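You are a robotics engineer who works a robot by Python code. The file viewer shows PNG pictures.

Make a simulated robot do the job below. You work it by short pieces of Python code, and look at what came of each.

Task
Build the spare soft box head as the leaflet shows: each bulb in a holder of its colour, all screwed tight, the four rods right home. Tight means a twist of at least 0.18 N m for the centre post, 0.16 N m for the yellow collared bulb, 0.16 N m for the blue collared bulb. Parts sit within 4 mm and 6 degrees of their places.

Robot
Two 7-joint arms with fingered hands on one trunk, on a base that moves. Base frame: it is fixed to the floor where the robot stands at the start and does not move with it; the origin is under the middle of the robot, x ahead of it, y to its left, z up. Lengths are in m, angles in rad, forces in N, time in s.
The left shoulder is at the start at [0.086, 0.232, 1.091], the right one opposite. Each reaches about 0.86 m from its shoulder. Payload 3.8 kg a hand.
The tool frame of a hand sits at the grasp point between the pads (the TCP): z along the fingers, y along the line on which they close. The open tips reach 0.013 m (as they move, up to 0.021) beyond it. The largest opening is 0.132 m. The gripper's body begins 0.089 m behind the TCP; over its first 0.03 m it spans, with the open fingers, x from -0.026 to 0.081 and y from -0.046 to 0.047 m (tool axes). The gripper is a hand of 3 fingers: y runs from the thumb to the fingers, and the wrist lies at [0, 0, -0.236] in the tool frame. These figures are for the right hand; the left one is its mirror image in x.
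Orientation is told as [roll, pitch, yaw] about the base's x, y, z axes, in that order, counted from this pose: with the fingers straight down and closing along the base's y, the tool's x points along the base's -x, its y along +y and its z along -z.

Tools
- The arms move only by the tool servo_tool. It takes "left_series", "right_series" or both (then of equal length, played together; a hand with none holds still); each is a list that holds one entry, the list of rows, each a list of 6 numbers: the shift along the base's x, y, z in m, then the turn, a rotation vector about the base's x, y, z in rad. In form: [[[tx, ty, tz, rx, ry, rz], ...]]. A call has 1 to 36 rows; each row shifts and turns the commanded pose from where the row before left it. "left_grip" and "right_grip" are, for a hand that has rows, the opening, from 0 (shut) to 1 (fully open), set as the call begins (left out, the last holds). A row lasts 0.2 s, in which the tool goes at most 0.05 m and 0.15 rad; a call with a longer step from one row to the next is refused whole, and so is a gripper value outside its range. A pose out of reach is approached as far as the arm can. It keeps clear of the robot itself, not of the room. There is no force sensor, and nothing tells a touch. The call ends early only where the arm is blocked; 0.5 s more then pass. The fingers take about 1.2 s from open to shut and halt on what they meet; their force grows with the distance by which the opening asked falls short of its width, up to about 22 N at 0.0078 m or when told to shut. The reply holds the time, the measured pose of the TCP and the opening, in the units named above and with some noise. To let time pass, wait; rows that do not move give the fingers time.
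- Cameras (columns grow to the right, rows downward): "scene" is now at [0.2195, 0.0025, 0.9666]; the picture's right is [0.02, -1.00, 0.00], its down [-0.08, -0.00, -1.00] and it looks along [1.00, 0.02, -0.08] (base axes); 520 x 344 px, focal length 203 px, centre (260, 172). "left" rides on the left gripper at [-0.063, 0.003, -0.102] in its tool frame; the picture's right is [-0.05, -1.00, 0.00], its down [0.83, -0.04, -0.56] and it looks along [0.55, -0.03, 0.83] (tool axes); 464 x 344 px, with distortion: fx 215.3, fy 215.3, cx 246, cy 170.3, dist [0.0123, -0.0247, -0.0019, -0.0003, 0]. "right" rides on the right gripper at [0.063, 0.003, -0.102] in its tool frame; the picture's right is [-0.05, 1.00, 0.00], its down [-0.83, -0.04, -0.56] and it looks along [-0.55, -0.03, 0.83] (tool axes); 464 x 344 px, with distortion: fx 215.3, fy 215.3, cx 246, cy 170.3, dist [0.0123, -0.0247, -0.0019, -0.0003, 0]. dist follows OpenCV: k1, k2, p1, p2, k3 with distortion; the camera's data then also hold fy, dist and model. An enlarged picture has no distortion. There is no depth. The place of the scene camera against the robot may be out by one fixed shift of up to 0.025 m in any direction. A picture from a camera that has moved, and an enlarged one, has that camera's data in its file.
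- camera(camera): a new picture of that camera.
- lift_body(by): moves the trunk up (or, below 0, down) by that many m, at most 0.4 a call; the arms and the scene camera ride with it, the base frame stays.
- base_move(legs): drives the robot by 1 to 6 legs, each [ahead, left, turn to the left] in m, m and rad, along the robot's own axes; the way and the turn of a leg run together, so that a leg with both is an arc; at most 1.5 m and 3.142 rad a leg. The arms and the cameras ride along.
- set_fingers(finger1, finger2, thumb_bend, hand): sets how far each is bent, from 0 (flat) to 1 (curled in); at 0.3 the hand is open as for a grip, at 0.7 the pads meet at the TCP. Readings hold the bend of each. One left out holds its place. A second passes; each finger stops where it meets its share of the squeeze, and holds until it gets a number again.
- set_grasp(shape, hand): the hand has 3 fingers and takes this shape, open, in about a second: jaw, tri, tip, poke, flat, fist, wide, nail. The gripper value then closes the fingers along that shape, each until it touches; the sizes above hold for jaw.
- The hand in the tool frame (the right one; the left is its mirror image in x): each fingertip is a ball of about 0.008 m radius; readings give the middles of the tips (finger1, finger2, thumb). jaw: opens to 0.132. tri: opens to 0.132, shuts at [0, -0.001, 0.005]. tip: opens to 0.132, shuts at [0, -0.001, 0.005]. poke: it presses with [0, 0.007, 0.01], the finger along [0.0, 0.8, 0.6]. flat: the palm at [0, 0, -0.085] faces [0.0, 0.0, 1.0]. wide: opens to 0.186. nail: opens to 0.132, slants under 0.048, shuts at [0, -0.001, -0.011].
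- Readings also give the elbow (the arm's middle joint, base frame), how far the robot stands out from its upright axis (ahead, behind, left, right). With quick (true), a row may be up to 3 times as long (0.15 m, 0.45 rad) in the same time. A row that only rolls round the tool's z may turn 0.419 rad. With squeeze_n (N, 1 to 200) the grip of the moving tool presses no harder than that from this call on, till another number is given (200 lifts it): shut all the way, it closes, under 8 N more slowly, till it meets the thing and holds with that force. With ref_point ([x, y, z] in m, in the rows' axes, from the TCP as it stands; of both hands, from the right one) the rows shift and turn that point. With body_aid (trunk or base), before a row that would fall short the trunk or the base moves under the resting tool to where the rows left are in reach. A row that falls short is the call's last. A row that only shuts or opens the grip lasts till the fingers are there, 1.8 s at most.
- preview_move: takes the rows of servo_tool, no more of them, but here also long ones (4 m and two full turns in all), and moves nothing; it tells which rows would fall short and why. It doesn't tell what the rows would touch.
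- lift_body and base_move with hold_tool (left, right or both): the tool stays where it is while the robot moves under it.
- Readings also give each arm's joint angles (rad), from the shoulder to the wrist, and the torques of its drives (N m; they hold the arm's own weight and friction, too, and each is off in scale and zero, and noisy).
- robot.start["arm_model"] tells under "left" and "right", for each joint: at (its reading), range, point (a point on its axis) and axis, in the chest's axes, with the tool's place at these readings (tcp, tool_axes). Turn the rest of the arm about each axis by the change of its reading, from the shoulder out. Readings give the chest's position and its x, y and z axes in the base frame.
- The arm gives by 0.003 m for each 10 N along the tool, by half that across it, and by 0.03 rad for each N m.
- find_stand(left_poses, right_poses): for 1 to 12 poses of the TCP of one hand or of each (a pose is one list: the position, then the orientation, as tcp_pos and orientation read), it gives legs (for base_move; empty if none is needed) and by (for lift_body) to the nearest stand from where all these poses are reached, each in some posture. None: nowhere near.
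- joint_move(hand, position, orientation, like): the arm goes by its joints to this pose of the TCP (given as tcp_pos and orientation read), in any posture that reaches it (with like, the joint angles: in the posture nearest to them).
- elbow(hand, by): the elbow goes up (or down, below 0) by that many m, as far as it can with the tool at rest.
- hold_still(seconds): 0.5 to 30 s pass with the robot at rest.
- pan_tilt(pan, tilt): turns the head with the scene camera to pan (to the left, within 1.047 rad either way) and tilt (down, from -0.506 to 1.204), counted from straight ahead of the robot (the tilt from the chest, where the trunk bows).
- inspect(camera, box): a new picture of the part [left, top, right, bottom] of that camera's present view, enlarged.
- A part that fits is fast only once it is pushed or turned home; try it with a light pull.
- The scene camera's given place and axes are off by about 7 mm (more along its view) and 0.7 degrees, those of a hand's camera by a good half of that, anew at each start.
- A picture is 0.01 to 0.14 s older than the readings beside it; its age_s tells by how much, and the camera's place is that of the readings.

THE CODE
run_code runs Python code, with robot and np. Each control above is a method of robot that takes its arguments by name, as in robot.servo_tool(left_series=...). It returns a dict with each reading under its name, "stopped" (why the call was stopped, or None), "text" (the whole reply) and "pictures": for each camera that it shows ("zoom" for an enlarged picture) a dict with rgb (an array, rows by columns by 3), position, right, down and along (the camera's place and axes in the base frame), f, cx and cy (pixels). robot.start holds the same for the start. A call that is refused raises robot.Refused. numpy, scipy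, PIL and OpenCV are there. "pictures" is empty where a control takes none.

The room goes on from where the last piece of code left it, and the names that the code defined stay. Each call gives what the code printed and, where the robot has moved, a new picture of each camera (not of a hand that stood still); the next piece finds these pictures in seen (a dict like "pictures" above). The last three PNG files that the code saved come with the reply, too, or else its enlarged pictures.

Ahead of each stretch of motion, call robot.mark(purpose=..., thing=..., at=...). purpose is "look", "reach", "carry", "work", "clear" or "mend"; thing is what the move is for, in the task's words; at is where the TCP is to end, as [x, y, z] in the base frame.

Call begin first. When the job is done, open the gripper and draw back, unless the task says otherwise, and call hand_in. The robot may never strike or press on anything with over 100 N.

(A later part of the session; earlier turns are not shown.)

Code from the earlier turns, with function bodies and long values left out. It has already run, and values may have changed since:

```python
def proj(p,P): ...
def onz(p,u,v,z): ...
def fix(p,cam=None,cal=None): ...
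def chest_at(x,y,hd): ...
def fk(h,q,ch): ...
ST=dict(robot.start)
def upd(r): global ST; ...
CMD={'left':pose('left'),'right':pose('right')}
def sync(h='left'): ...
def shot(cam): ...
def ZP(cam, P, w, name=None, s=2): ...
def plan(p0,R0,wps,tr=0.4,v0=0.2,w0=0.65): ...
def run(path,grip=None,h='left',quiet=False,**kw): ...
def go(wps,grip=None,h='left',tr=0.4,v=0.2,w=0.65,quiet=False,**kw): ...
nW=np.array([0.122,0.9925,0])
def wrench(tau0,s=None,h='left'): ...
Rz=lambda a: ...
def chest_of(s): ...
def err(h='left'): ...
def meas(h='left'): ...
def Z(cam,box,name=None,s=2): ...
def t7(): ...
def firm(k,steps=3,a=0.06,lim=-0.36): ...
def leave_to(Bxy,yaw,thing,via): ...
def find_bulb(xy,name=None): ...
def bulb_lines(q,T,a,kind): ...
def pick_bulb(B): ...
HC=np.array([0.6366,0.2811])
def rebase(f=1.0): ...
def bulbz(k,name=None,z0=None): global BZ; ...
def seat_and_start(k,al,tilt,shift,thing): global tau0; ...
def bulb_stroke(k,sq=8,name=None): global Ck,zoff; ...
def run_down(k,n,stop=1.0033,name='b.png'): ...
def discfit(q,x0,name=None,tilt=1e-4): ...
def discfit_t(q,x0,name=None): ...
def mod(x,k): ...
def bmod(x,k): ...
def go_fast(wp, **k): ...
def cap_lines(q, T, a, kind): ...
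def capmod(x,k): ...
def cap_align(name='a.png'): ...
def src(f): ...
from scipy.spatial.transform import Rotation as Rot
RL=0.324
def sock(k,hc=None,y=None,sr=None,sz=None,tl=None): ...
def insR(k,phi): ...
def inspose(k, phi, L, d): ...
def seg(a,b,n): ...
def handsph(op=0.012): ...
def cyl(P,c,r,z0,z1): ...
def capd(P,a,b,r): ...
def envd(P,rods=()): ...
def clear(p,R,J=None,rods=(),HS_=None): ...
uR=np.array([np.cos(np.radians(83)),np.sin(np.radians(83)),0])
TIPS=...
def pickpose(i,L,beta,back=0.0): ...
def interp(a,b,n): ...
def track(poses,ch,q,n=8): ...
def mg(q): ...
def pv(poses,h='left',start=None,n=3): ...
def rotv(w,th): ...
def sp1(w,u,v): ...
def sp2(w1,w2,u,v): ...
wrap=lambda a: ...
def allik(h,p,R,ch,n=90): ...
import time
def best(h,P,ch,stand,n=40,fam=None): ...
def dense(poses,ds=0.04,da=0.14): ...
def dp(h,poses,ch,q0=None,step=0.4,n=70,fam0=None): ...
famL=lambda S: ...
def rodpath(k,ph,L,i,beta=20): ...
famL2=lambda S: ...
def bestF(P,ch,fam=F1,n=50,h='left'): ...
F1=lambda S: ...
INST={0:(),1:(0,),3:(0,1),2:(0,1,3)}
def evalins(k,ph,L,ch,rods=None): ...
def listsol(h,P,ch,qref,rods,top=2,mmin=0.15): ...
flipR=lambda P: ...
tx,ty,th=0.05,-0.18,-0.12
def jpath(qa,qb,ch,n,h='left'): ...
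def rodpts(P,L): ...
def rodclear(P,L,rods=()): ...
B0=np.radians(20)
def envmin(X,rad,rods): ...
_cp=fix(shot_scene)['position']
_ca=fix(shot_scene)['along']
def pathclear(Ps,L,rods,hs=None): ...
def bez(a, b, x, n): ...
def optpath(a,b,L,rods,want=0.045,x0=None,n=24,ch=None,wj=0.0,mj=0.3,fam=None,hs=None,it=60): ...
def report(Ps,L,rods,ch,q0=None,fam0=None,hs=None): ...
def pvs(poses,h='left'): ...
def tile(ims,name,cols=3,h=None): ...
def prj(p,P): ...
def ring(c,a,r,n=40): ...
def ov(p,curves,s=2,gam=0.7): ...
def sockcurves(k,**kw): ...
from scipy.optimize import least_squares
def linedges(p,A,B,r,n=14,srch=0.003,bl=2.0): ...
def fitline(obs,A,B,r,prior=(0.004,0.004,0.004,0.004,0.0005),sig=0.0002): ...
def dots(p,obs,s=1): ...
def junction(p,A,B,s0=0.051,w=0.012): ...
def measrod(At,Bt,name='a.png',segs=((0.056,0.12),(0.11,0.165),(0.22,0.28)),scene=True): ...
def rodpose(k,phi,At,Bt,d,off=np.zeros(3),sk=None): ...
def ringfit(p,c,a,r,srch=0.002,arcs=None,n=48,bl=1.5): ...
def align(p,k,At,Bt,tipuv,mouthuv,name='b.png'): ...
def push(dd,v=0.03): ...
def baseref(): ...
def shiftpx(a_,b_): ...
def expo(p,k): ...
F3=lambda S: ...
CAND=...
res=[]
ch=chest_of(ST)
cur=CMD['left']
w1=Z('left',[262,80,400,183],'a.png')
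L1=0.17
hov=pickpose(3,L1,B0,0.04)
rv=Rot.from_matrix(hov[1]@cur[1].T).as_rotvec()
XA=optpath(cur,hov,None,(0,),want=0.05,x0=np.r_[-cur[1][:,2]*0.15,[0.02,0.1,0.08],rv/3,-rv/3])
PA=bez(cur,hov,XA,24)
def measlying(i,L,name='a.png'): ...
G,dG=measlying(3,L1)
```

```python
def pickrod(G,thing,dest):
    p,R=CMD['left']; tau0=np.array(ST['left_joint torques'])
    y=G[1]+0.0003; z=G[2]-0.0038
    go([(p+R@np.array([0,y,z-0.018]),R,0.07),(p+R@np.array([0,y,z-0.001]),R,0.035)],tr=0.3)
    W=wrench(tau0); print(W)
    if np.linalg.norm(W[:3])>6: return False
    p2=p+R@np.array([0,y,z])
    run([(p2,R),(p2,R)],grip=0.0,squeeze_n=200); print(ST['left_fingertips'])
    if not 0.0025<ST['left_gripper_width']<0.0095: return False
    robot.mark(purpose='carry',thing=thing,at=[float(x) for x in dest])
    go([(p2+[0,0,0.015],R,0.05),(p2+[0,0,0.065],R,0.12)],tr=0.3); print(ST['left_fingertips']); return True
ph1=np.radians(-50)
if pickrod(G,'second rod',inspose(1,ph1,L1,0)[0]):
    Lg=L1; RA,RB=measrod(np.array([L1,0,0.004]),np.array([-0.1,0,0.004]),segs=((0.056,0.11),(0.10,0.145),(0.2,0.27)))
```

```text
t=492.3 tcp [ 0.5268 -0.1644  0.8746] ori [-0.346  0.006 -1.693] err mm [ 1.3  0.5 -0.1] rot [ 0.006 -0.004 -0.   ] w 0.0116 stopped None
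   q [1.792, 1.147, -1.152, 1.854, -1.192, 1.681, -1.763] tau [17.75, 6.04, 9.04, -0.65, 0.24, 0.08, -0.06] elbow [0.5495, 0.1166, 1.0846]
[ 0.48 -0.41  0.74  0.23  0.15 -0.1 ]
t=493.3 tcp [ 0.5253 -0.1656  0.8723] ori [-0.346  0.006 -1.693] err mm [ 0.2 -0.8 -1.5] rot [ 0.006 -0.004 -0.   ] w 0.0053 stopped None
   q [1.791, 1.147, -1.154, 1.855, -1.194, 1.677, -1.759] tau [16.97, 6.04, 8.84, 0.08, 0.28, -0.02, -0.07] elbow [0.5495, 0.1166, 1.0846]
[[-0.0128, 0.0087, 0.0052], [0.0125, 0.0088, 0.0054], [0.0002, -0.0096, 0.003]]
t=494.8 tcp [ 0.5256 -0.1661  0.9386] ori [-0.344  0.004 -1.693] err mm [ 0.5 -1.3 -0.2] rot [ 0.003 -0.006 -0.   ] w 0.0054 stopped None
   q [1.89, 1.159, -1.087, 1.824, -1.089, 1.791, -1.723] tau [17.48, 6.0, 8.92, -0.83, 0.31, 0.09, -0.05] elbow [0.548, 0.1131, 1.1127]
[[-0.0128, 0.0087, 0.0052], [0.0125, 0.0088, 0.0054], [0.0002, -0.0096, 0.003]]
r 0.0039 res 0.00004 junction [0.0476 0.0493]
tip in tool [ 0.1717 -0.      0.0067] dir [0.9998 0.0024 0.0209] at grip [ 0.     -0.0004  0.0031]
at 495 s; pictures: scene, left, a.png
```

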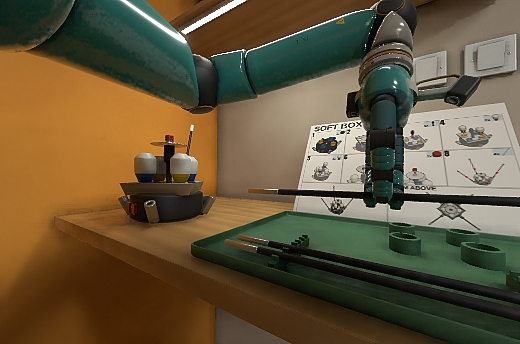

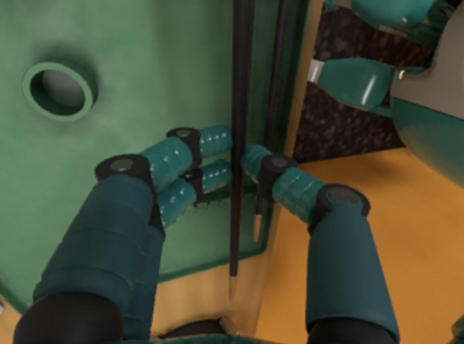

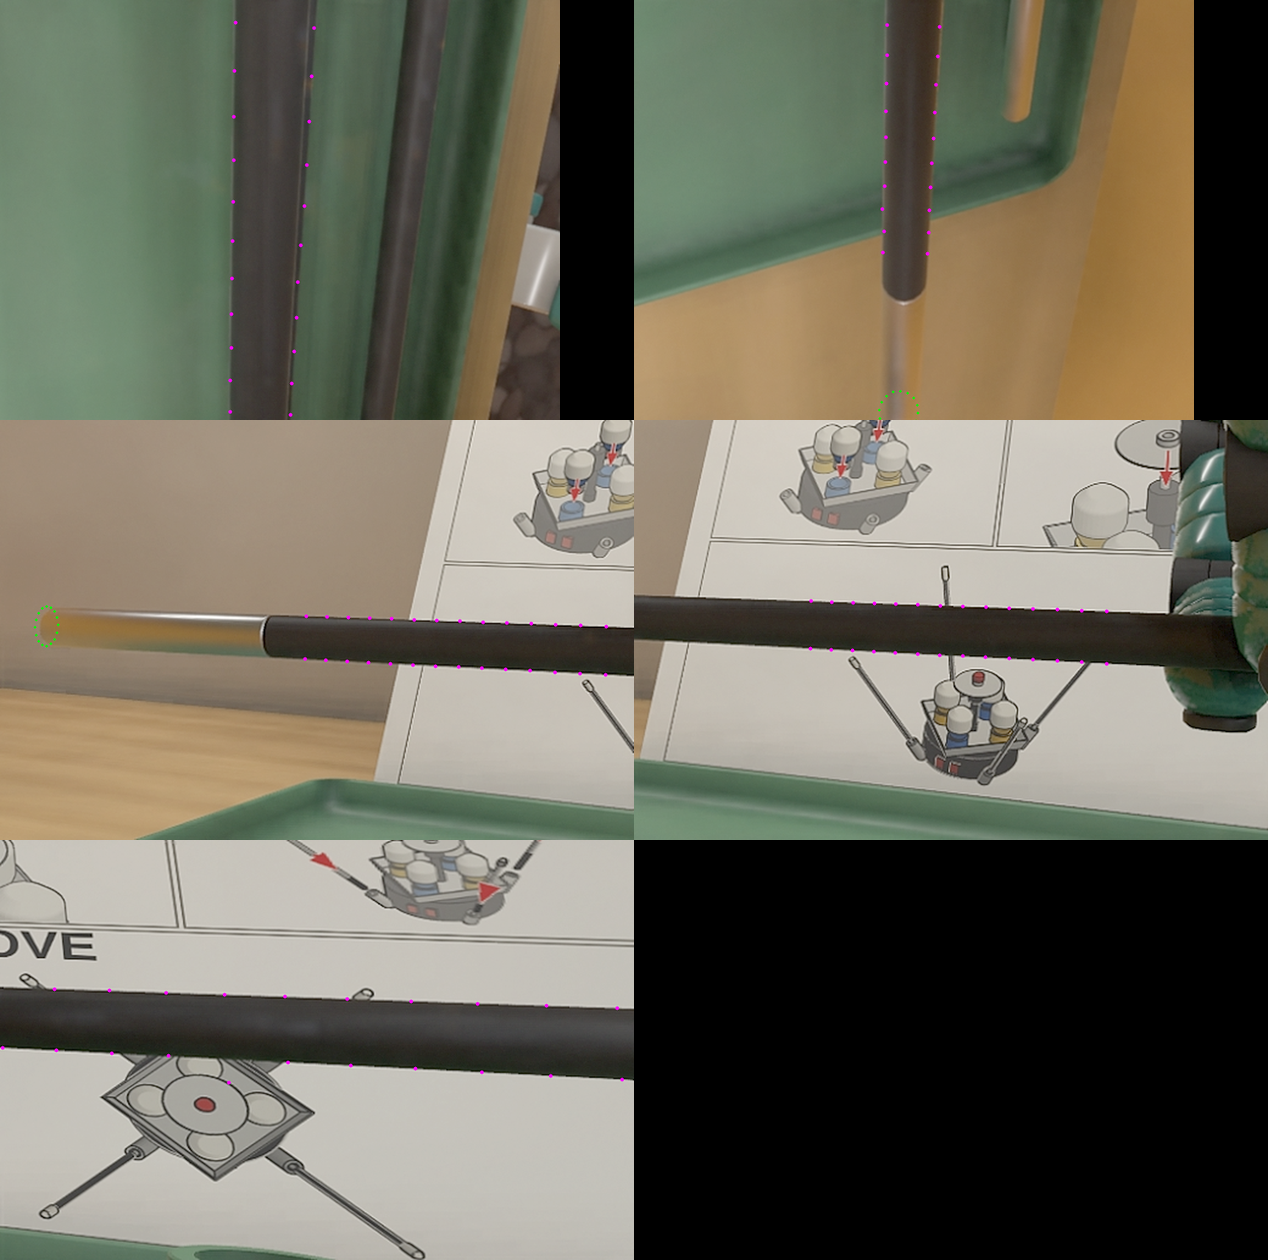

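```python
def leanpose(k,phi,d,dl,At=None,Bt=None):
    At=RA if At is None else At; Bt=RB if Bt is None else Bt
    p,R=rodpose(k,phi,At,Bt,d); tip=p+R@At; Q=Rot.from_rotvec(-np.radians(dl)*sock(k)[3]).as_matrix(); return tip-Q@R@At,Q@R
SB=(0.0,-0.22,-0.05); x0,y0,h0=ST['robot x, y, heading']; chB=chest_at(*SB)
Q=Rz(SB[2]-h0); p,R=CMD['left']; curB=(Q@(p-[x0,y0,0])+[SB[0],SB[1],0],Q@R); print(curB[0])
_rt=ST['right_tcp_pos']; ST['right_tcp_pos']=list(Q@(np.array(_rt)-[x0,y0,0])+[SB[0],SB[1],0]); _cp0,_ca0=_cp,_ca; _cp=Q@(_cp-[x0,y0,0])+[SB[0],SB[1],0]; _ca=Q@_ca
pre=leanpose(1,ph1,0.04,10); near=leanpose(1,ph1,0.008,2.5)
print(pathclear([pre,near,leanpose(1,ph1,0,2),leanpose(1,ph1,-0.015,0),leanpose(1,ph1,-0.045,0)],RA[0],(0,)))
t0=time.time()
X1=optpath(curB,pre,RA[0],(0,)); X1=optpath(curB,pre,RA[0],(0,),x0=X1,ch=chB,wj=6,mj=0.35,it=15); print(time.time()-t0,np.round(X1,2))
Ps=bez(curB,pre,X1,30)+[near,leanpose(1,ph1,-0.02,0),leanpose(1,ph1,-0.045,0)]
report(Ps,RA[0],(0,),chB,q0=np.array(ST['left_joint angles']))
ST['right_tcp_pos']=_rt; _cp,_ca=_cp0,_ca0
```

```text
[ 0.4299 -0.0847  0.9388]
(array([0.0401, 0.0223, 0.0235, 0.019 , 0.0019]), ['wall', 'wall', 'wall', 'refl', 'table'])
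25.40441608428955 [ 0.06  0.18  0.05 -0.03 -0.12 -0.03  0.   -0.56  0.86  0.11  0.57 -1.03]
dp 0.21935890471435426 0.8047113401263114
0 [ 0.43  -0.085  0.939] 0.066 table (array([ 2.07,  1.21, -1.35,  1.84, -1.  ,  1.65, -1.79,  0.36]), array([0.36, 0.19, 1.15]))
2 [ 0.441 -0.048  0.95 ] 0.079 table (array([ 2.07,  1.36, -1.33,  1.92, -1.06,  1.6 , -1.69,  0.41]), array([0.33, 0.23, 1.16]))
4 [ 0.452 -0.011  0.961] 0.091 table (array([ 2.07,  1.51, -1.31,  2.  , -1.13,  1.56, -1.61,  0.45]), array([0.29, 0.26, 1.17]))
6 [0.461 0.027 0.972] 0.104 table (array([ 2.07,  1.65, -1.29,  2.06, -1.2 ,  1.51, -1.52,  0.45]), array([0.25, 0.28, 1.17]))
8 [0.469 0.065 0.984] 0.117 table (array([ 2.07,  1.78, -1.28,  2.11, -1.29,  1.47, -1.44,  0.4 ]), array([0.21, 0.3 , 1.18]))
10 [0.477 0.103 0.996] 0.126 b2 (array([ 2.07,  1.89, -1.27,  2.16, -1.38,  1.42, -1.35,  0.36]), array([0.18, 0.31, 1.18]))
12 [0.484 0.141 1.007] 0.107 b2 (array([ 2.07,  1.99, -1.28,  2.19, -1.49,  1.37, -1.24,  0.32]), array([0.15, 0.32, 1.18]))
14 [0.491 0.179 1.019] 0.086 b2 (array([ 2.07,  2.08, -1.3 ,  2.22, -1.62,  1.32, -1.12,  0.29]), array([0.12, 0.32, 1.17]))
16 [0.497 0.216 1.03 ] 0.072 disc (array([ 2.07,  2.14, -1.33,  2.24, -1.76,  1.28, -0.98,  0.27]), array([0.1 , 0.32, 1.17]))
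18 [0.503 0.252 1.041] 0.063 disc (array([ 2.07,  2.18, -1.36,  2.25, -1.92,  1.25, -0.81,  0.26]), array([0.09, 0.32, 1.17]))
20 [0.509 0.287 1.052] 0.053 b1 (array([ 2.07,  2.19, -1.41,  2.24, -2.09,  1.25, -0.62,  0.27]), array([0.08, 0.32, 1.17]))
22 [0.514 0.321 1.062] 0.055 b1 (array([ 2.07,  2.18, -1.46,  2.22, -2.25,  1.28, -0.42,  0.3 ]), array([0.09, 0.32, 1.17]))
24 [0.52  0.353 1.071] 0.061 refl (array([ 2.07,  2.15, -1.5 ,  2.17, -2.4 ,  1.34, -0.21,  0.34]), array([0.1 , 0.32, 1.17]))
26 [0.526 0.384 1.08 ] 0.047 refl (array([ 2.07,  2.09, -1.54,  2.09, -2.52,  1.42, -0.01,  0.35]), array([0.12, 0.32, 1.17]))
28 [0.532 0.412 1.088] 0.044 refl (array([ 2.07,  2.01, -1.58,  1.99, -2.6 ,  1.5 ,  0.18,  0.26]), array([0.14, 0.32, 1.17]))
30 [0.539 0.438 1.095] 0.040 wall (array([ 2.07,  1.92, -1.61,  1.85, -2.64,  1.59,  0.36,  0.22]), array([0.17, 0.31, 1.17]))
32 [0.54  0.436 1.03 ] 0.017 refl (array([ 1.95,  1.93, -1.61,  1.87, -2.58,  1.48,  0.6 ,  0.28]), array([0.17, 0.32, 1.16]))
at 495 s; pictures: none, as the robot has not moved
```

```python
d=np.array([SB[0]-x0,SB[1]-y0]); hm=(h0+SB[2])/2
leg=[float(d@[np.cos(hm),np.sin(hm)]),float(d@[-np.sin(hm),np.cos(hm)]),float(SB[2]-h0)]; print(leg)
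r=robot.base_move(legs=[leg]); upd(r); print(r['stopped'],r['text'].split('\n')[-1],ST['robot x, y, heading'],ST['left_tcp_pos'],ST['left_gripper_width'])
sync(); ch=chest_of(ST); _s=fix(shot('scene')); _cp,_ca=_s['position'],_s['along']
cur=CMD['left']; Ps=bez(cur,pre,X1,28)
print(np.round(pathclear(Ps,RA[0],(0,))[0],3))
print(pvs(Ps[1:]+[near,leanpose(1,ph1,-0.02,0),leanpose(1,ph1,-0.05,0)]))
SKS={k:ZP('scene',sock(k)[0]-0.015*sock(k)[1],40,None) for k in (1,2,3)}
tile([ov(SKS[k],sockcurves(k)[:2],s=1) for k in SKS],'a.png',cols=2,h=440)
```

```text
[-0.0606028548970853, -0.07376743169124722, 0.315]
None head pan, tilt: [0.801, -0.002] [-0.0013, -0.2227, -0.043] [0.4276, -0.0838, 0.9383] 0.0054
[0.066 0.073 0.079 0.086 0.093 0.1   0.106 0.113 0.12  0.125 0.119 0.109 0.102 0.087 0.078 0.071 0.064 0.063 0.057 0.052 0.053 0.057 0.065 0.057 0.049 0.044
 0.044 0.045 0.04 ]
every row is in reach
at 497 s; pictures: scene, right, left, a.png
```

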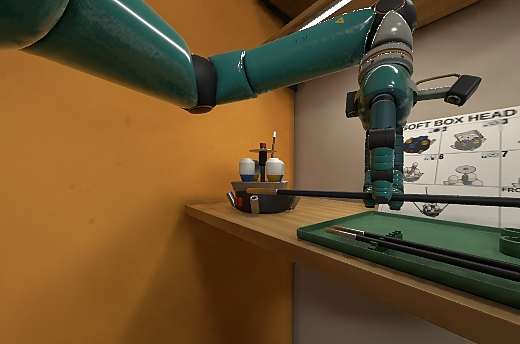

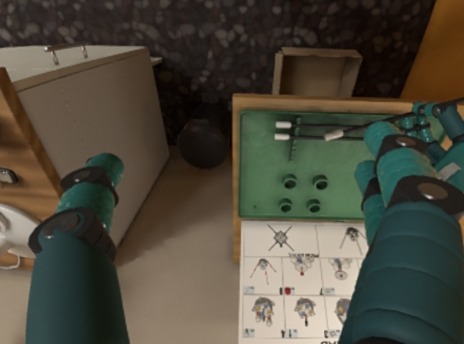

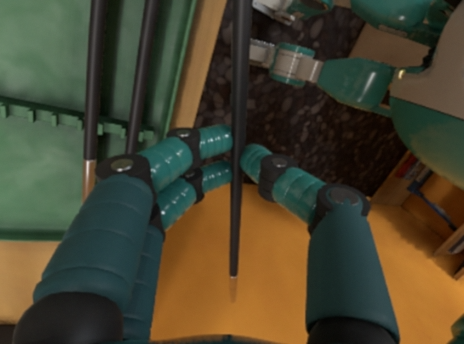

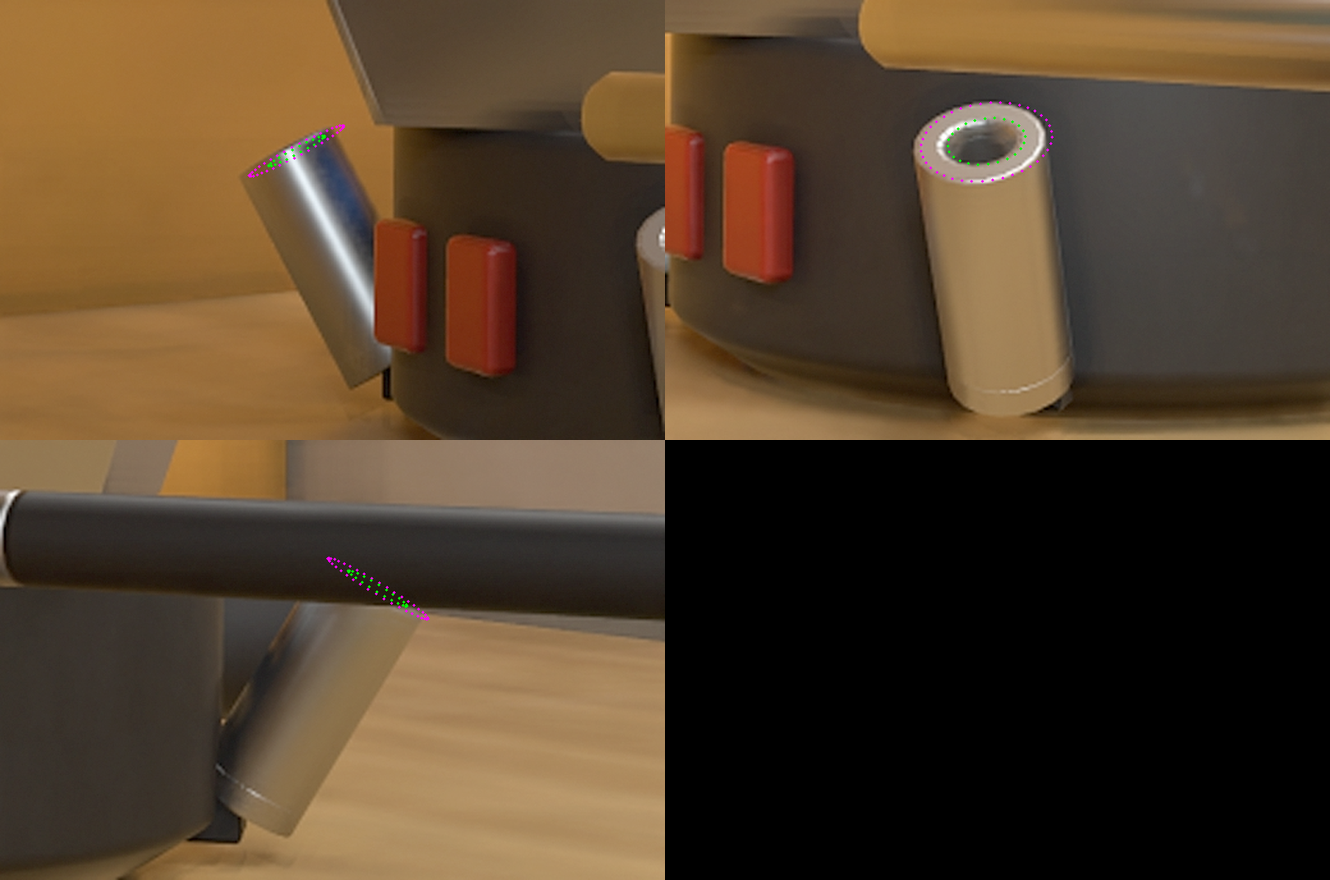

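```python
go([(p,R) for p,R in Ps[1:]]+[(near[0],near[1],0.05)],v=0.18,w=0.55)
print(err(),ST['left_fingertips'])
m,a,n,t=sock(1)
I0=ZP('left',m+0.012*a,50,'a.png'); S0=ZP('scene',m+0.005*a,40,'c.png')
```

```text
t=504.1 tcp [0.5367 0.4435 1.0566] ori [-0.839 -1.075  2.082] err mm [ 0.6  1.3 -1.5] rot [-0.002  0.003  0.004] w 0.0059 stopped None
   q [1.566, 1.923, -1.145, 1.82, -2.553, 1.497, 0.489] tau [9.27, 11.79, 9.22, -2.12, -0.83, 0.08, -0.12] elbow [0.164, 0.3124, 1.1607]
(array([ 0.0013,  0.001 , -0.0024]), array([-0.0024,  0.0023,  0.0046])) [[-0.0113, 0.0097, 0.0036], [0.0125, 0.0088, 0.0054], [0.0002, -0.0096, 0.003]]
at 504 s; pictures: scene, left, a.png, c.png
```

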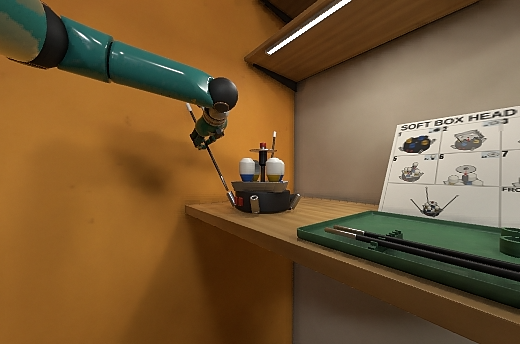

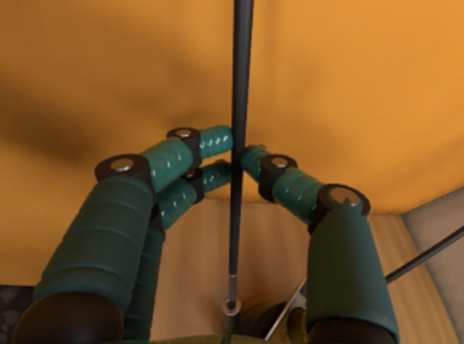

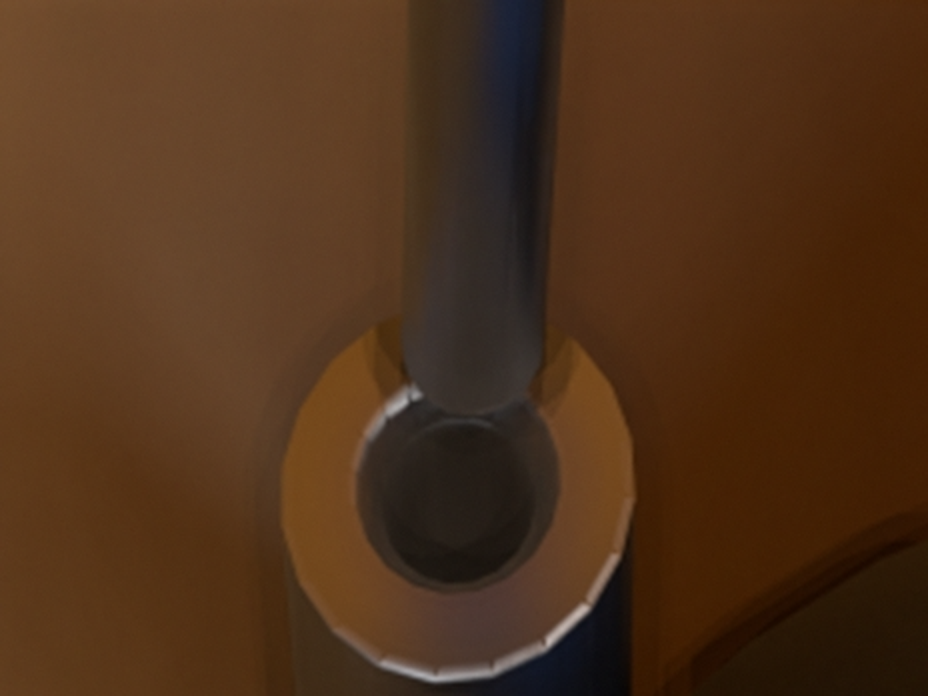

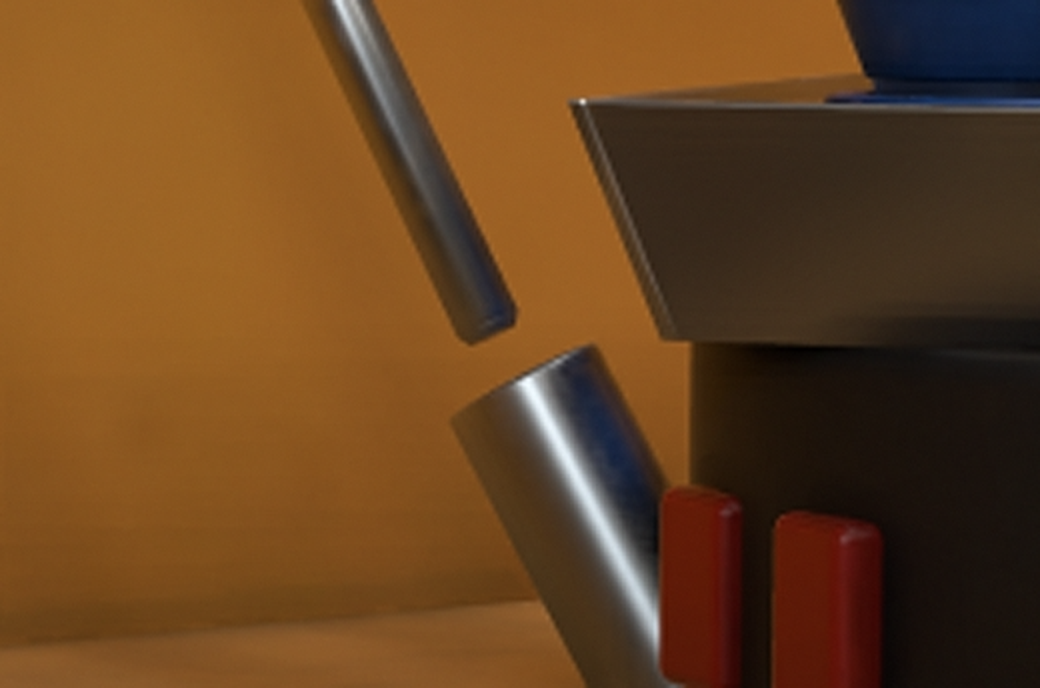

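```python
def delta(k,views):
    m,a,n,t=sock(k)
    def res(x):
        r=[]
        for p,tuv,muv,w in views:
            q=fix(p); dep=(m-q['position'])@q['along']; s=dep/q['f']*1000*w
            r+=list(((prj(p,m+x)[0]-prj(p,m)[0])-(np.array(tuv)-np.array(muv)))*s)
        return np.array(r)
    o=least_squares(res,np.zeros(3),x_scale=1e-3); x=o.x; d=x@a
    print('d %.4f  off n %.2f t %.2f mm'%(d,x@n*1000,x@t*1000),'res',np.round(o.fun,2)); return -(x-d*a),d
cor,d=align(I0,1,RA,RB,(474,337),(458.5,479)); print(np.round([cor@n,cor@t],4))
cor,d=delta(1,[(I0,(474,337),(458.5,479),1),(S0,(494,335),(523,383),1)])
# slant of the rod against the socket in the scene view
pm,Rm=meas(); A_=pm+Rm@RA; B_=pm+Rm@RB
S1=ZP('scene',m+0.06*a,70)
oo=linedges(S1,A_+(B_-A_)*0.056/0.27,A_+(B_-A_)*0.14/0.27,0.004,srch=0.0038); A2,B2,rr,e=fitline(oo,A_,B_,0.004); print('rod slant deg',np.degrees(np.arccos((B2-A2)[2]/np.linalg.norm(B2-A2))),'model',np.degrees(np.arccos((B_-A_)[2]/np.linalg.norm(B_-A_))))
print('tail to wall',-(A_+(B_-A_)/np.linalg.norm(B_-A_)*RL-np.array([0.512,0.535,0]))@nW)
```

```text
d 0.0060 corr tool [-0.01  0.7  -4.72] mouth vs model (tool) [ 0.  1. -1.] tip vs model [0.  0.3 1.8] angle [ 0.0006  0.0271 -0.033 ]
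[-0.0025  0.004 ]
d 0.0073  off n 1.97 t -3.66 mm res [ 0.12  0.04 -0.12  0.04]
rod slant deg 27.324712214350043 model 27.551378095159528
tail to wall 0.029814649148576032
at 504 s; pictures: b.png
```

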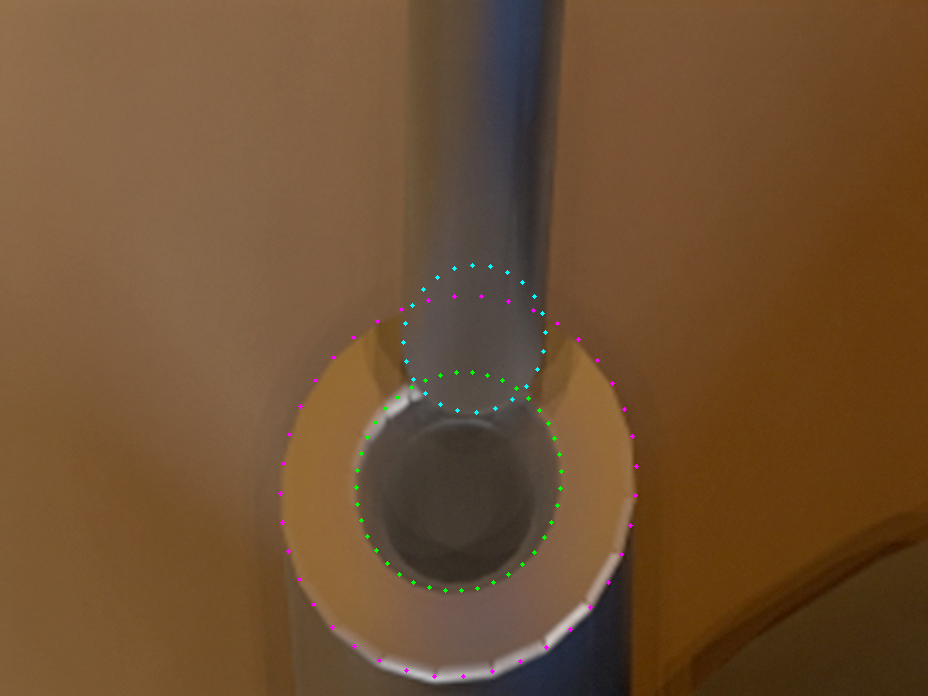

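```python
def shifted(P,dp_,rv):
    p,R=P; tip=p+R@RA; Q=Rot.from_rotvec(rv).as_matrix(); return tip+dp_-Q@R@RA,Q@R
P0=CMD['left']
go([shifted(P0,cor-a*0.001,np.radians(0.8)*t),shifted(P0,cor-a*(d-0.002),np.radians(1.5)*t)],v=0.025,tr=0.2)
tau0=np.array(ST['left_joint torques'])
I1=ZP('left',m+0.012*a,50); S1=ZP('scene',m+0.005*a,40)
tile([ov(I1,[],s=1),ov(S1,[],s=1)[:,200:900]],'a.png',cols=2,h=600)
```

```text
t=505.1 tcp [0.535  0.44   1.0507] ori [-0.85  -1.052  2.093] err mm [ 1.8  0.  -1.7] rot [0.003 0.    0.005] w 0.0059 stopped None
   q [1.557, 1.934, -1.148, 1.841, -2.546, 1.492, 0.527] tau [8.06, 10.67, 9.0, -2.59, -0.85, 0.06, -0.04] elbow [0.1593, 0.3123, 1.1622]
at 505 s; pictures: scene, left, a.png
```

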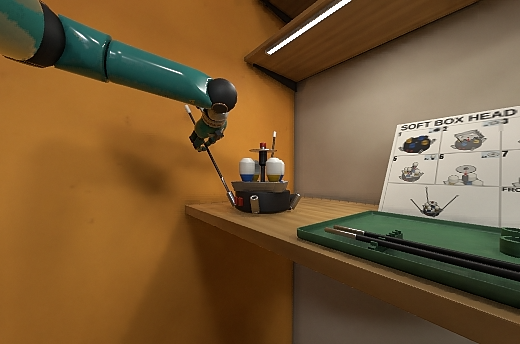

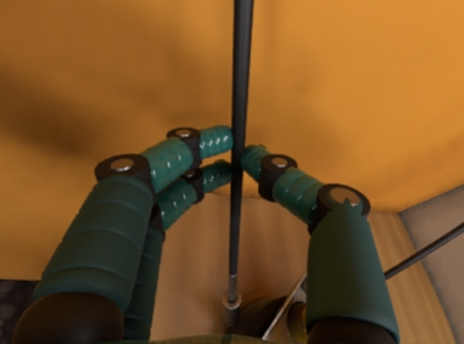

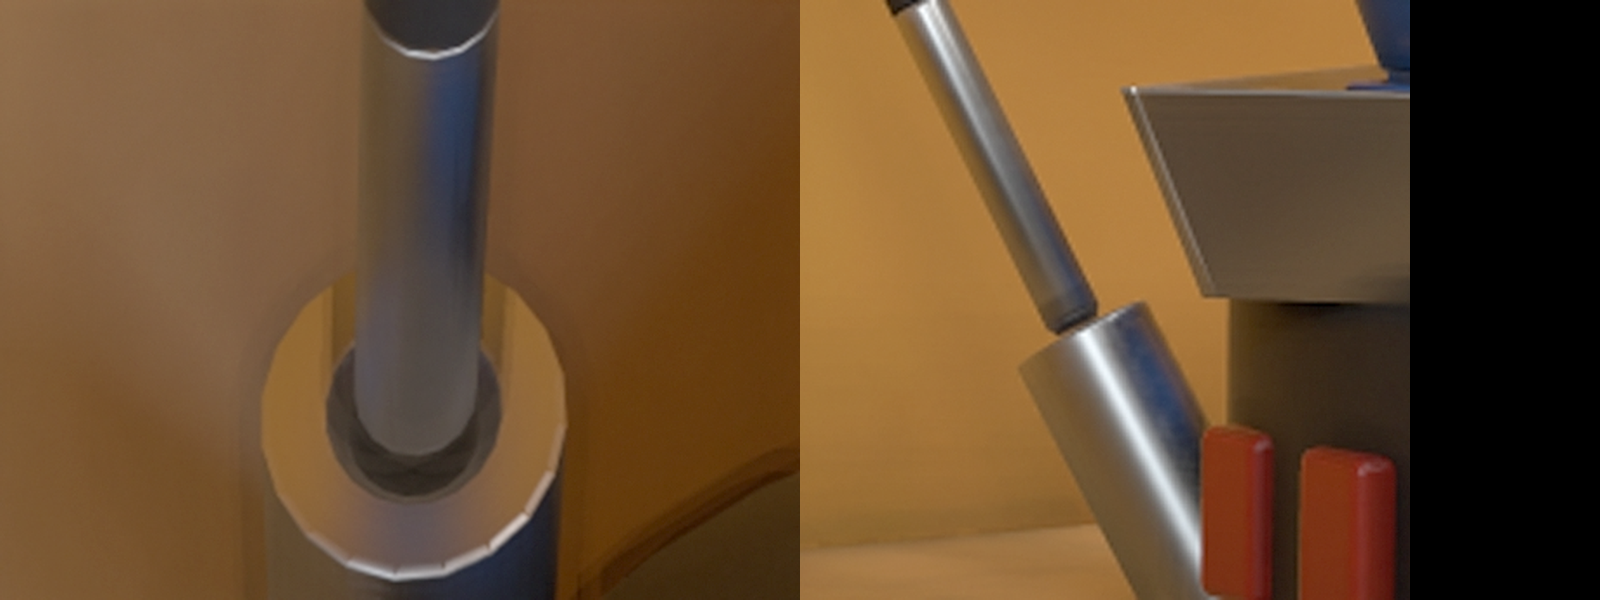

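```python
P_in,R_in=shifted(CMD['left'],-0.0002*CMD['left'][1][:,2],np.radians(1.0)*t)
M_in=meas()[0]+(P_in-CMD['left'][0])
robot.mark(purpose='work',thing='second rod',at=[float(x) for x in P_in-a*0.042])
uv=proj(fix(shot('scene')),sock(2)[0])[0]; BOX=[uv[0]-26,uv[1]-8,uv[0]+38,uv[1]+22]; b0=baseref()
def home(k):
    F=push(0.014,0.03)
    if F>5: return False
    go([(P_in-a*0.036,R_in,0.045),(P_in-a*0.0455,R_in,0.015)],tr=0.2,quiet=True); dd=0.0455
    W=wrench(tau0); F=-W[:3]@a; print('moved %.1f F %.1f'%((M_in-meas()[0])@a*1000,F),W)
    if F<10:
        dd+=(13-max(F,0))/2200; F=push(dd,0.012)
    print('base shift',shiftpx(b0,baseref()))
    J=ZP('left',sock(k)[0]+0.012*a,50); print('exposed',expo(J,k)); S=ZP('scene',sock(k)[0]+0.005*a,40)
    tile([ov(J,[],s=1),ov(S,[],s=1)[:,200:900]],'a.png',cols=2,h=600)
    return True
home(1)
```

```text
cmd 14.0 moved 12.7 F -0.2 lat [ 1.5 -2.7] M [ 0.22 -0.01  0.02] 0.0059
moved 41.8 F 4.0 [-4.13 -3.47 -4.17  0.18 -0.45 -0.99]
cmd 49.6 moved 41.6 F 12.2 lat [ 1.2 -0. ] M [ 0.75 -0.49  0.04] 0.0059
base shift [0.58 0.48]
exposed (np.float64(0.009333333333333332), array([0.5789, 0.3726, 0.8979]))
at 509 s; pictures: scene, left, a.png
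```

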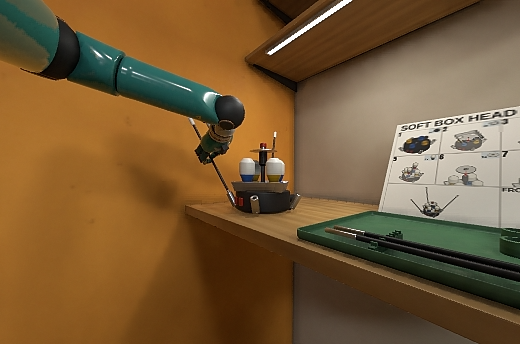

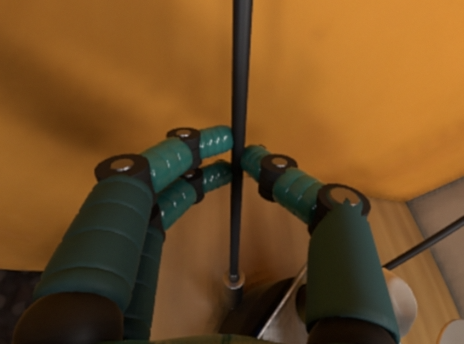

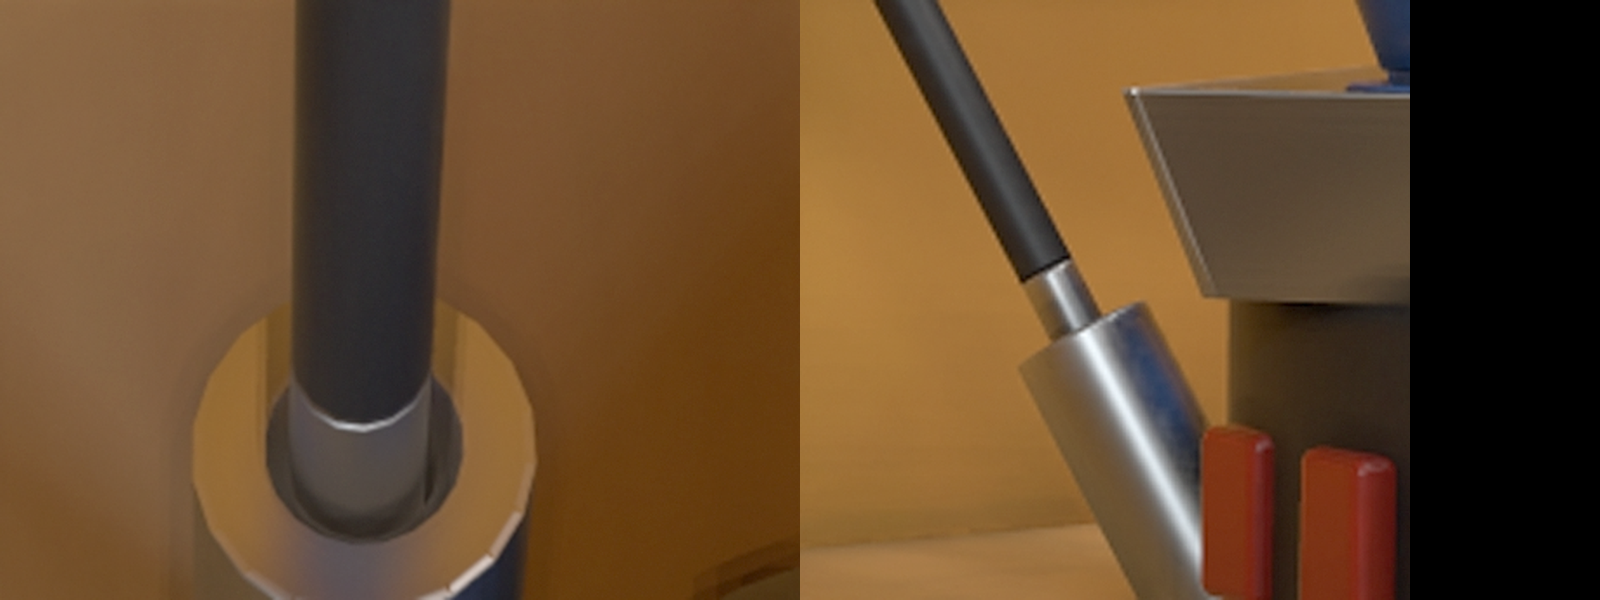

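```python
L2=0.165; ph3=np.radians(52)
p,R=CMD['left']; p1=p+a*0.004
back=(p1-R[:,2]*0.04+[0,0,0.012],R); hov=pickpose(2,L2,B0,0.04); ch=chest_of(ST)
rv=Rot.from_matrix(hov[1]@back[1].T).as_rotvec()
XA=optpath(back,hov,None,(0,1),want=0.055,x0=np.r_[-R[:,2]*0.15,[0.0,0.1,0.08],rv/3,-rv/3]); print(np.round(XA,2))
PA=bez(back,hov,XA,26); Q=report(PA,None,(0,1),ch,fam0=lambda S:(S[:,0]>1)&(S[:,5]>0)&(S[:,2]<0))
print('arm',min(clear(*P,fk('left',q[:7],ch)[2],(0,1)) for P,q in zip(PA,Q)))
tx=pvs([(p1,R)]+PA+[pickpose(2,L2,B0)]); print(tx)
if 'every row' in tx and pathclear(PA,None,(0,1))[0].min()>0.02:
    robot.mark(purpose='clear',thing='second rod',at=[float(x) for x in back[0]])
    run([(p1,R),(p1,R)]+plan(p1,R,[back],tr=0.2,v0=0.1),grip=0.2)
    S=ZP('scene',m+0.005*a,40,'b.png')
    robot.mark(purpose='reach',thing='third rod',at=[float(x) for x in pickpose(2,L2,B0)[0]])
    go(PA[1:],grip=0.085,v=0.22,w=0.65)
    G,dG=measlying(2,L2)
```

```text
[-0.06 -0.17  0.03  0.01  0.18  0.05 -0.11 -0.54  0.81  0.11  0.49 -0.8 ]
dp -1 21
0 [0.529 0.388 1.037] 0.035 rod1 
2 [0.517 0.348 1.041] 0.055 disc 
4 [0.508 0.308 1.041] 0.054 b1 
6 [0.503 0.267 1.038] 0.058 b1 
8 [0.5   0.225 1.031] 0.073 b1 
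10 [0.499 0.183 1.022] 0.096 b2 
12 [0.501 0.14  1.011] 0.111 b2 
14 [0.503 0.098 0.998] 0.111 leaf 
16 [0.506 0.055 0.984] 0.094 leaf 
18 [0.509 0.012 0.97 ] 0.084 leaf 
20 [ 0.512 -0.031  0.954] 0.076 table 
22 [ 0.514 -0.074  0.939] 0.063 table 
24 [ 0.515 -0.116  0.925] 0.051 table 
26 [ 0.514 -0.159  0.912] 0.039 table 
Traceback (most recent call last):
  File "code159", line 7, in <module>
    print('arm',min(clear(*P,fk('left',q[:7],ch)[2],(0,1)) for P,q in zip(PA,Q)))
                                                                      ~~~^^^^^^
TypeError: 'NoneType' object is not iterable
at 509 s; pictures: none, as the robot has not moved
```

```python
print(pvs([(p1,R)]+PA+[pickpose(2,L2,B0)]))
for i in range(0,27,2):
    S=allik('left',*PA[i],ch,70); S=S[(S[:,5]>0)&(S[:,2]<0.9)&(S[:,4]<0.5)&(S[:,0]>0.2)]
    print(i,len(S),np.round([S[:,0].min(),S[:,0].max()],2) if len(S) else '',np.round(S[S[:,7].argmax()],2) if len(S) else '')
```

```text
left hand would fall short: row 24, 25, 26, 27, 28, 29 (row 24: joint 3, 7 at its end (1 is at the shoulder); short by 0.023 m and 0.105 rad; another posture of the arm reaches the last pose; with body_aid the robot looks for a place from which the rows are in reach)
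0 38 [0.7  2.91] [ 1.3   1.88 -0.85  1.97 -2.54  1.65  0.6   0.32  0.17  0.31  1.15]
2 27 [1.3  2.85] [ 2.67  1.72 -2.32  1.98 -2.44  1.82  0.97  0.18  0.21  0.28  1.2 ]
4 5 [2.55 2.79] [ 2.73  1.5  -2.43  1.94 -2.18  1.92  1.32  0.09  0.26  0.24  1.23]
6 2 [2.67 2.73] [ 2.73  1.31 -2.47  1.85 -1.91  1.95  1.62  0.05  0.29  0.2   1.26]
8 2 [2.67 2.73] [ 2.73  1.12 -2.52  1.74 -1.64  1.93  1.85  0.05  0.32  0.15  1.27]
10 1 [2.67 2.67] [ 2.67  1.01 -2.46  1.61 -1.44  1.97  2.04  0.04  0.34  0.12  1.27]
12 2 [2.61 2.67] [ 2.67  0.86 -2.53  1.47 -1.2   1.92  2.2   0.04  0.35  0.07  1.27]
14 1 [2.61 2.61] [ 2.61  0.81 -2.46  1.34 -1.06  1.96  2.38  0.05  0.37  0.06  1.25]
16 2 [2.55 2.61] [ 2.61  0.7  -2.54  1.23 -0.84  1.91  2.53  0.03  0.37  0.02  1.25]
18 2 [2.49 2.55] [ 2.55  0.7  -2.42  1.15 -0.76  1.92  2.77  0.09  0.38  0.02  1.24]
20 1 [2.55 2.55] [ 2.55  0.65 -2.42  1.12 -0.62  1.84  2.98  0.03  0.38  0.01  1.23]
22 4 [2.25 2.43] [ 2.37  0.77 -1.96  1.14 -0.83  1.88 -2.89  0.11  0.4   0.05  1.2 ]
24 10 [2.07 2.61] [ 2.43  0.74 -2.05  1.2  -0.72  1.68 -2.7   0.3   0.39  0.04  1.21]
26 14 [1.89 2.67] [ 2.43  0.75 -1.99  1.29 -0.73  1.51 -2.43  0.5   0.39  0.04  1.21]
at 509 s; pictures: scene
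```

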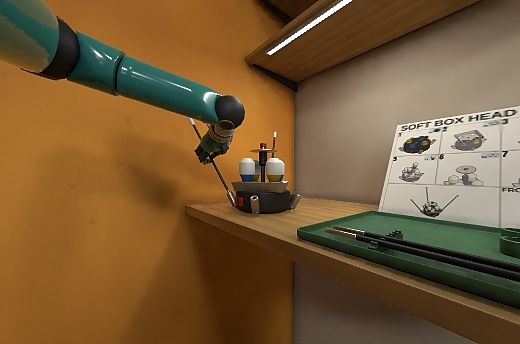

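```python
ALT=[False]
def rvof(a_,b_):
    rv=Rot.from_matrix(b_[1]@a_[1].T).as_rotvec()
    return rv-2*np.pi*rv/np.linalg.norm(rv) if ALT[0] else rv
def bez(a,b,x,n):
    t=np.linspace(0,1,n+1)[:,None]; c1=a[0]+x[0:3]; c2=b[0]+x[3:6]
    p=(1-t)**3*a[0]+3*(1-t)**2*t*c1+3*(1-t)*t*t*c2+t**3*b[0]
    rv=rvof(a,b); r1=x[6:9]; r2=rv+x[9:12]
    r=3*(1-t)**2*t*r1+3*(1-t)*t*t*r2+t**3*rv
    return list(zip(p,Rot.from_rotvec(r).as_matrix()@a[1]))
ALT[0]=True; rv=rvof(back,hov); print(rv,np.linalg.norm(rv))
XA=optpath(back,hov,None,(0,1),want=0.055,x0=np.r_[-R[:,2]*0.15,[0.0,0.1,0.08],rv/3,-rv/3]); print(np.round(XA,2))
PA=bez(back,hov,XA,28); ALT[0]=False
Q=report(PA,None,(0,1),ch,fam0=lambda S:(S[:,0]>1)&(S[:,5]>0)&(S[:,2]<0))
tx=pvs([(p1,R)]+PA+[pickpose(2,L2,B0)]); print(tx)
if Q is not None: print('arm',min(clear(*P,fk('left',q[:7],ch)[2],(0,1)) for P,q in zip(PA[1:],Q[1:])))
if Q is not None and 'every row' in tx and pathclear(PA,None,(0,1))[0].min()>0.03:
    robot.mark(purpose='clear',thing='second rod',at=[float(x) for x in back[0]])
    run([(p1,R),(p1,R)]+plan(p1,R,[back],tr=0.2,v0=0.1),grip=0.2)
    S=ZP('scene',m+0.005*a,40,'b.png')
    robot.mark(purpose='reach',thing='third rod',at=[float(x) for x in pickpose(2,L2,B0)[0]])
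    go(PA[1:],grip=0.085,v=0.22,w=0.68)
    G,dG=measlying(2,L2)
```

```text
[ 0.4082  1.7766 -2.9169] 3.4396981175447086
[-0.09 -0.17  0.04  0.01  0.18  0.04  0.12  0.54 -0.99 -0.14 -0.6   0.97]
dp 0.0771736092023132 1.3361334658249093
0 [0.529 0.388 1.037] 0.035 rod1 (array([ 2.13,  1.89, -1.73,  1.98, -2.56,  1.63,  0.63,  0.3 ]), array([0.17, 0.31, 1.16]))
2 [0.512 0.35  1.044] 0.055 b1 (array([ 2.13,  2.01, -1.66,  2.18, -2.54,  1.57,  0.44,  0.32]), array([0.14, 0.32, 1.16]))
4 [0.501 0.312 1.046] 0.053 b1 (array([ 2.13,  2.1 , -1.59,  2.31, -2.47,  1.48,  0.23,  0.2 ]), array([0.11, 0.32, 1.16]))
6 [0.493 0.274 1.044] 0.062 b1 (array([ 2.13,  2.16, -1.53,  2.39, -2.35,  1.39,  0.02,  0.12]), array([0.09, 0.32, 1.16]))
8 [0.489 0.235 1.038] 0.081 b1 (array([ 2.13,  2.18, -1.47,  2.43, -2.2 ,  1.31, -0.21,  0.08]), array([0.08, 0.32, 1.16]))
10 [0.488 0.196 1.029] 0.093 b1 (array([ 2.13,  2.17, -1.42,  2.43, -2.04,  1.25, -0.44,  0.08]), array([0.09, 0.32, 1.16]))
12 [0.49  0.157 1.018] 0.105 b2 (array([ 2.13,  2.11, -1.39,  2.41, -1.87,  1.22, -0.66,  0.11]), array([0.1 , 0.32, 1.17]))
14 [0.493 0.117 1.004] 0.117 b2 (array([ 2.13,  2.01, -1.37,  2.35, -1.72,  1.22, -0.87,  0.16]), array([0.13, 0.31, 1.17]))
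16 [0.497 0.078 0.99 ] 0.121 table (array([ 2.13,  1.89, -1.37,  2.28, -1.59,  1.24, -1.07,  0.24]), array([0.17, 0.31, 1.17]))
18 [0.502 0.038 0.975] 0.107 table (array([ 2.13,  1.74, -1.38,  2.17, -1.47,  1.28, -1.26,  0.34]), array([0.22, 0.29, 1.17]))
20 [ 0.507 -0.001  0.96 ] 0.093 table (array([ 2.13,  1.57, -1.39,  2.05, -1.37,  1.34, -1.45,  0.46]), array([0.27, 0.27, 1.17]))
22 [ 0.511 -0.041  0.946] 0.078 table (array([ 2.13,  1.39, -1.41,  1.9 , -1.28,  1.41, -1.64,  0.59]), array([0.31, 0.23, 1.17]))
24 [ 0.514 -0.08   0.933] 0.063 table (array([ 2.13,  1.2 , -1.43,  1.73, -1.2 ,  1.51, -1.84,  0.5 ]), array([0.35, 0.18, 1.16]))
26 [ 0.515 -0.12   0.921] 0.050 table (array([ 2.13,  1.  , -1.44,  1.53, -1.13,  1.62, -2.04,  0.39]), array([0.39, 0.13, 1.15]))
28 [ 0.514 -0.159  0.912] 0.039 table (array([ 2.13,  0.79, -1.45,  1.29, -1.1 ,  1.76, -2.24,  0.25]), array([0.41, 0.07, 1.14]))
every row is in reach
arm (0.039, 'table')
t=510.5 tcp [0.5301 0.3902 1.0376] ori [-0.844 -1.035  2.087] err mm [1.5 2.2 0.5] rot [0.002 0.004 0.004] w 0.0281 stopped None
   q [1.545, 1.887, -1.11, 1.969, -2.543, 1.644, 0.607] tau [9.22, 10.19, 9.03, -1.85, -0.68, 0.3, -0.15] elbow [0.1721, 0.313, 1.1567]
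t=516.5 tcp [ 0.5134 -0.158   0.914 ] ori [-0.352 -0.003 -1.695] err mm [-0.4  0.6  2.2] rot [-0.003  0.003 -0.002] w 0.0111 stopped None
   q [2.065, 0.78, -1.323, 1.292, -1.173, 1.833, -2.215] tau [21.66, 6.73, 8.77, -0.53, 0.13, 0.05, -0.03] elbow [0.4109, 0.0685, 1.1179]
rod [0.5201 0.0069 0.8705] [ 0.4876 -0.2511  0.8705] r 0.0039 e 0.00003 junction 0.0480
in tool: at grip [0.     0.0008 0.0454] dir [ 1.      0.0009 -0.0026] tip x 0.1645
at 516 s; pictures: scene, left, b.png, a.png
```

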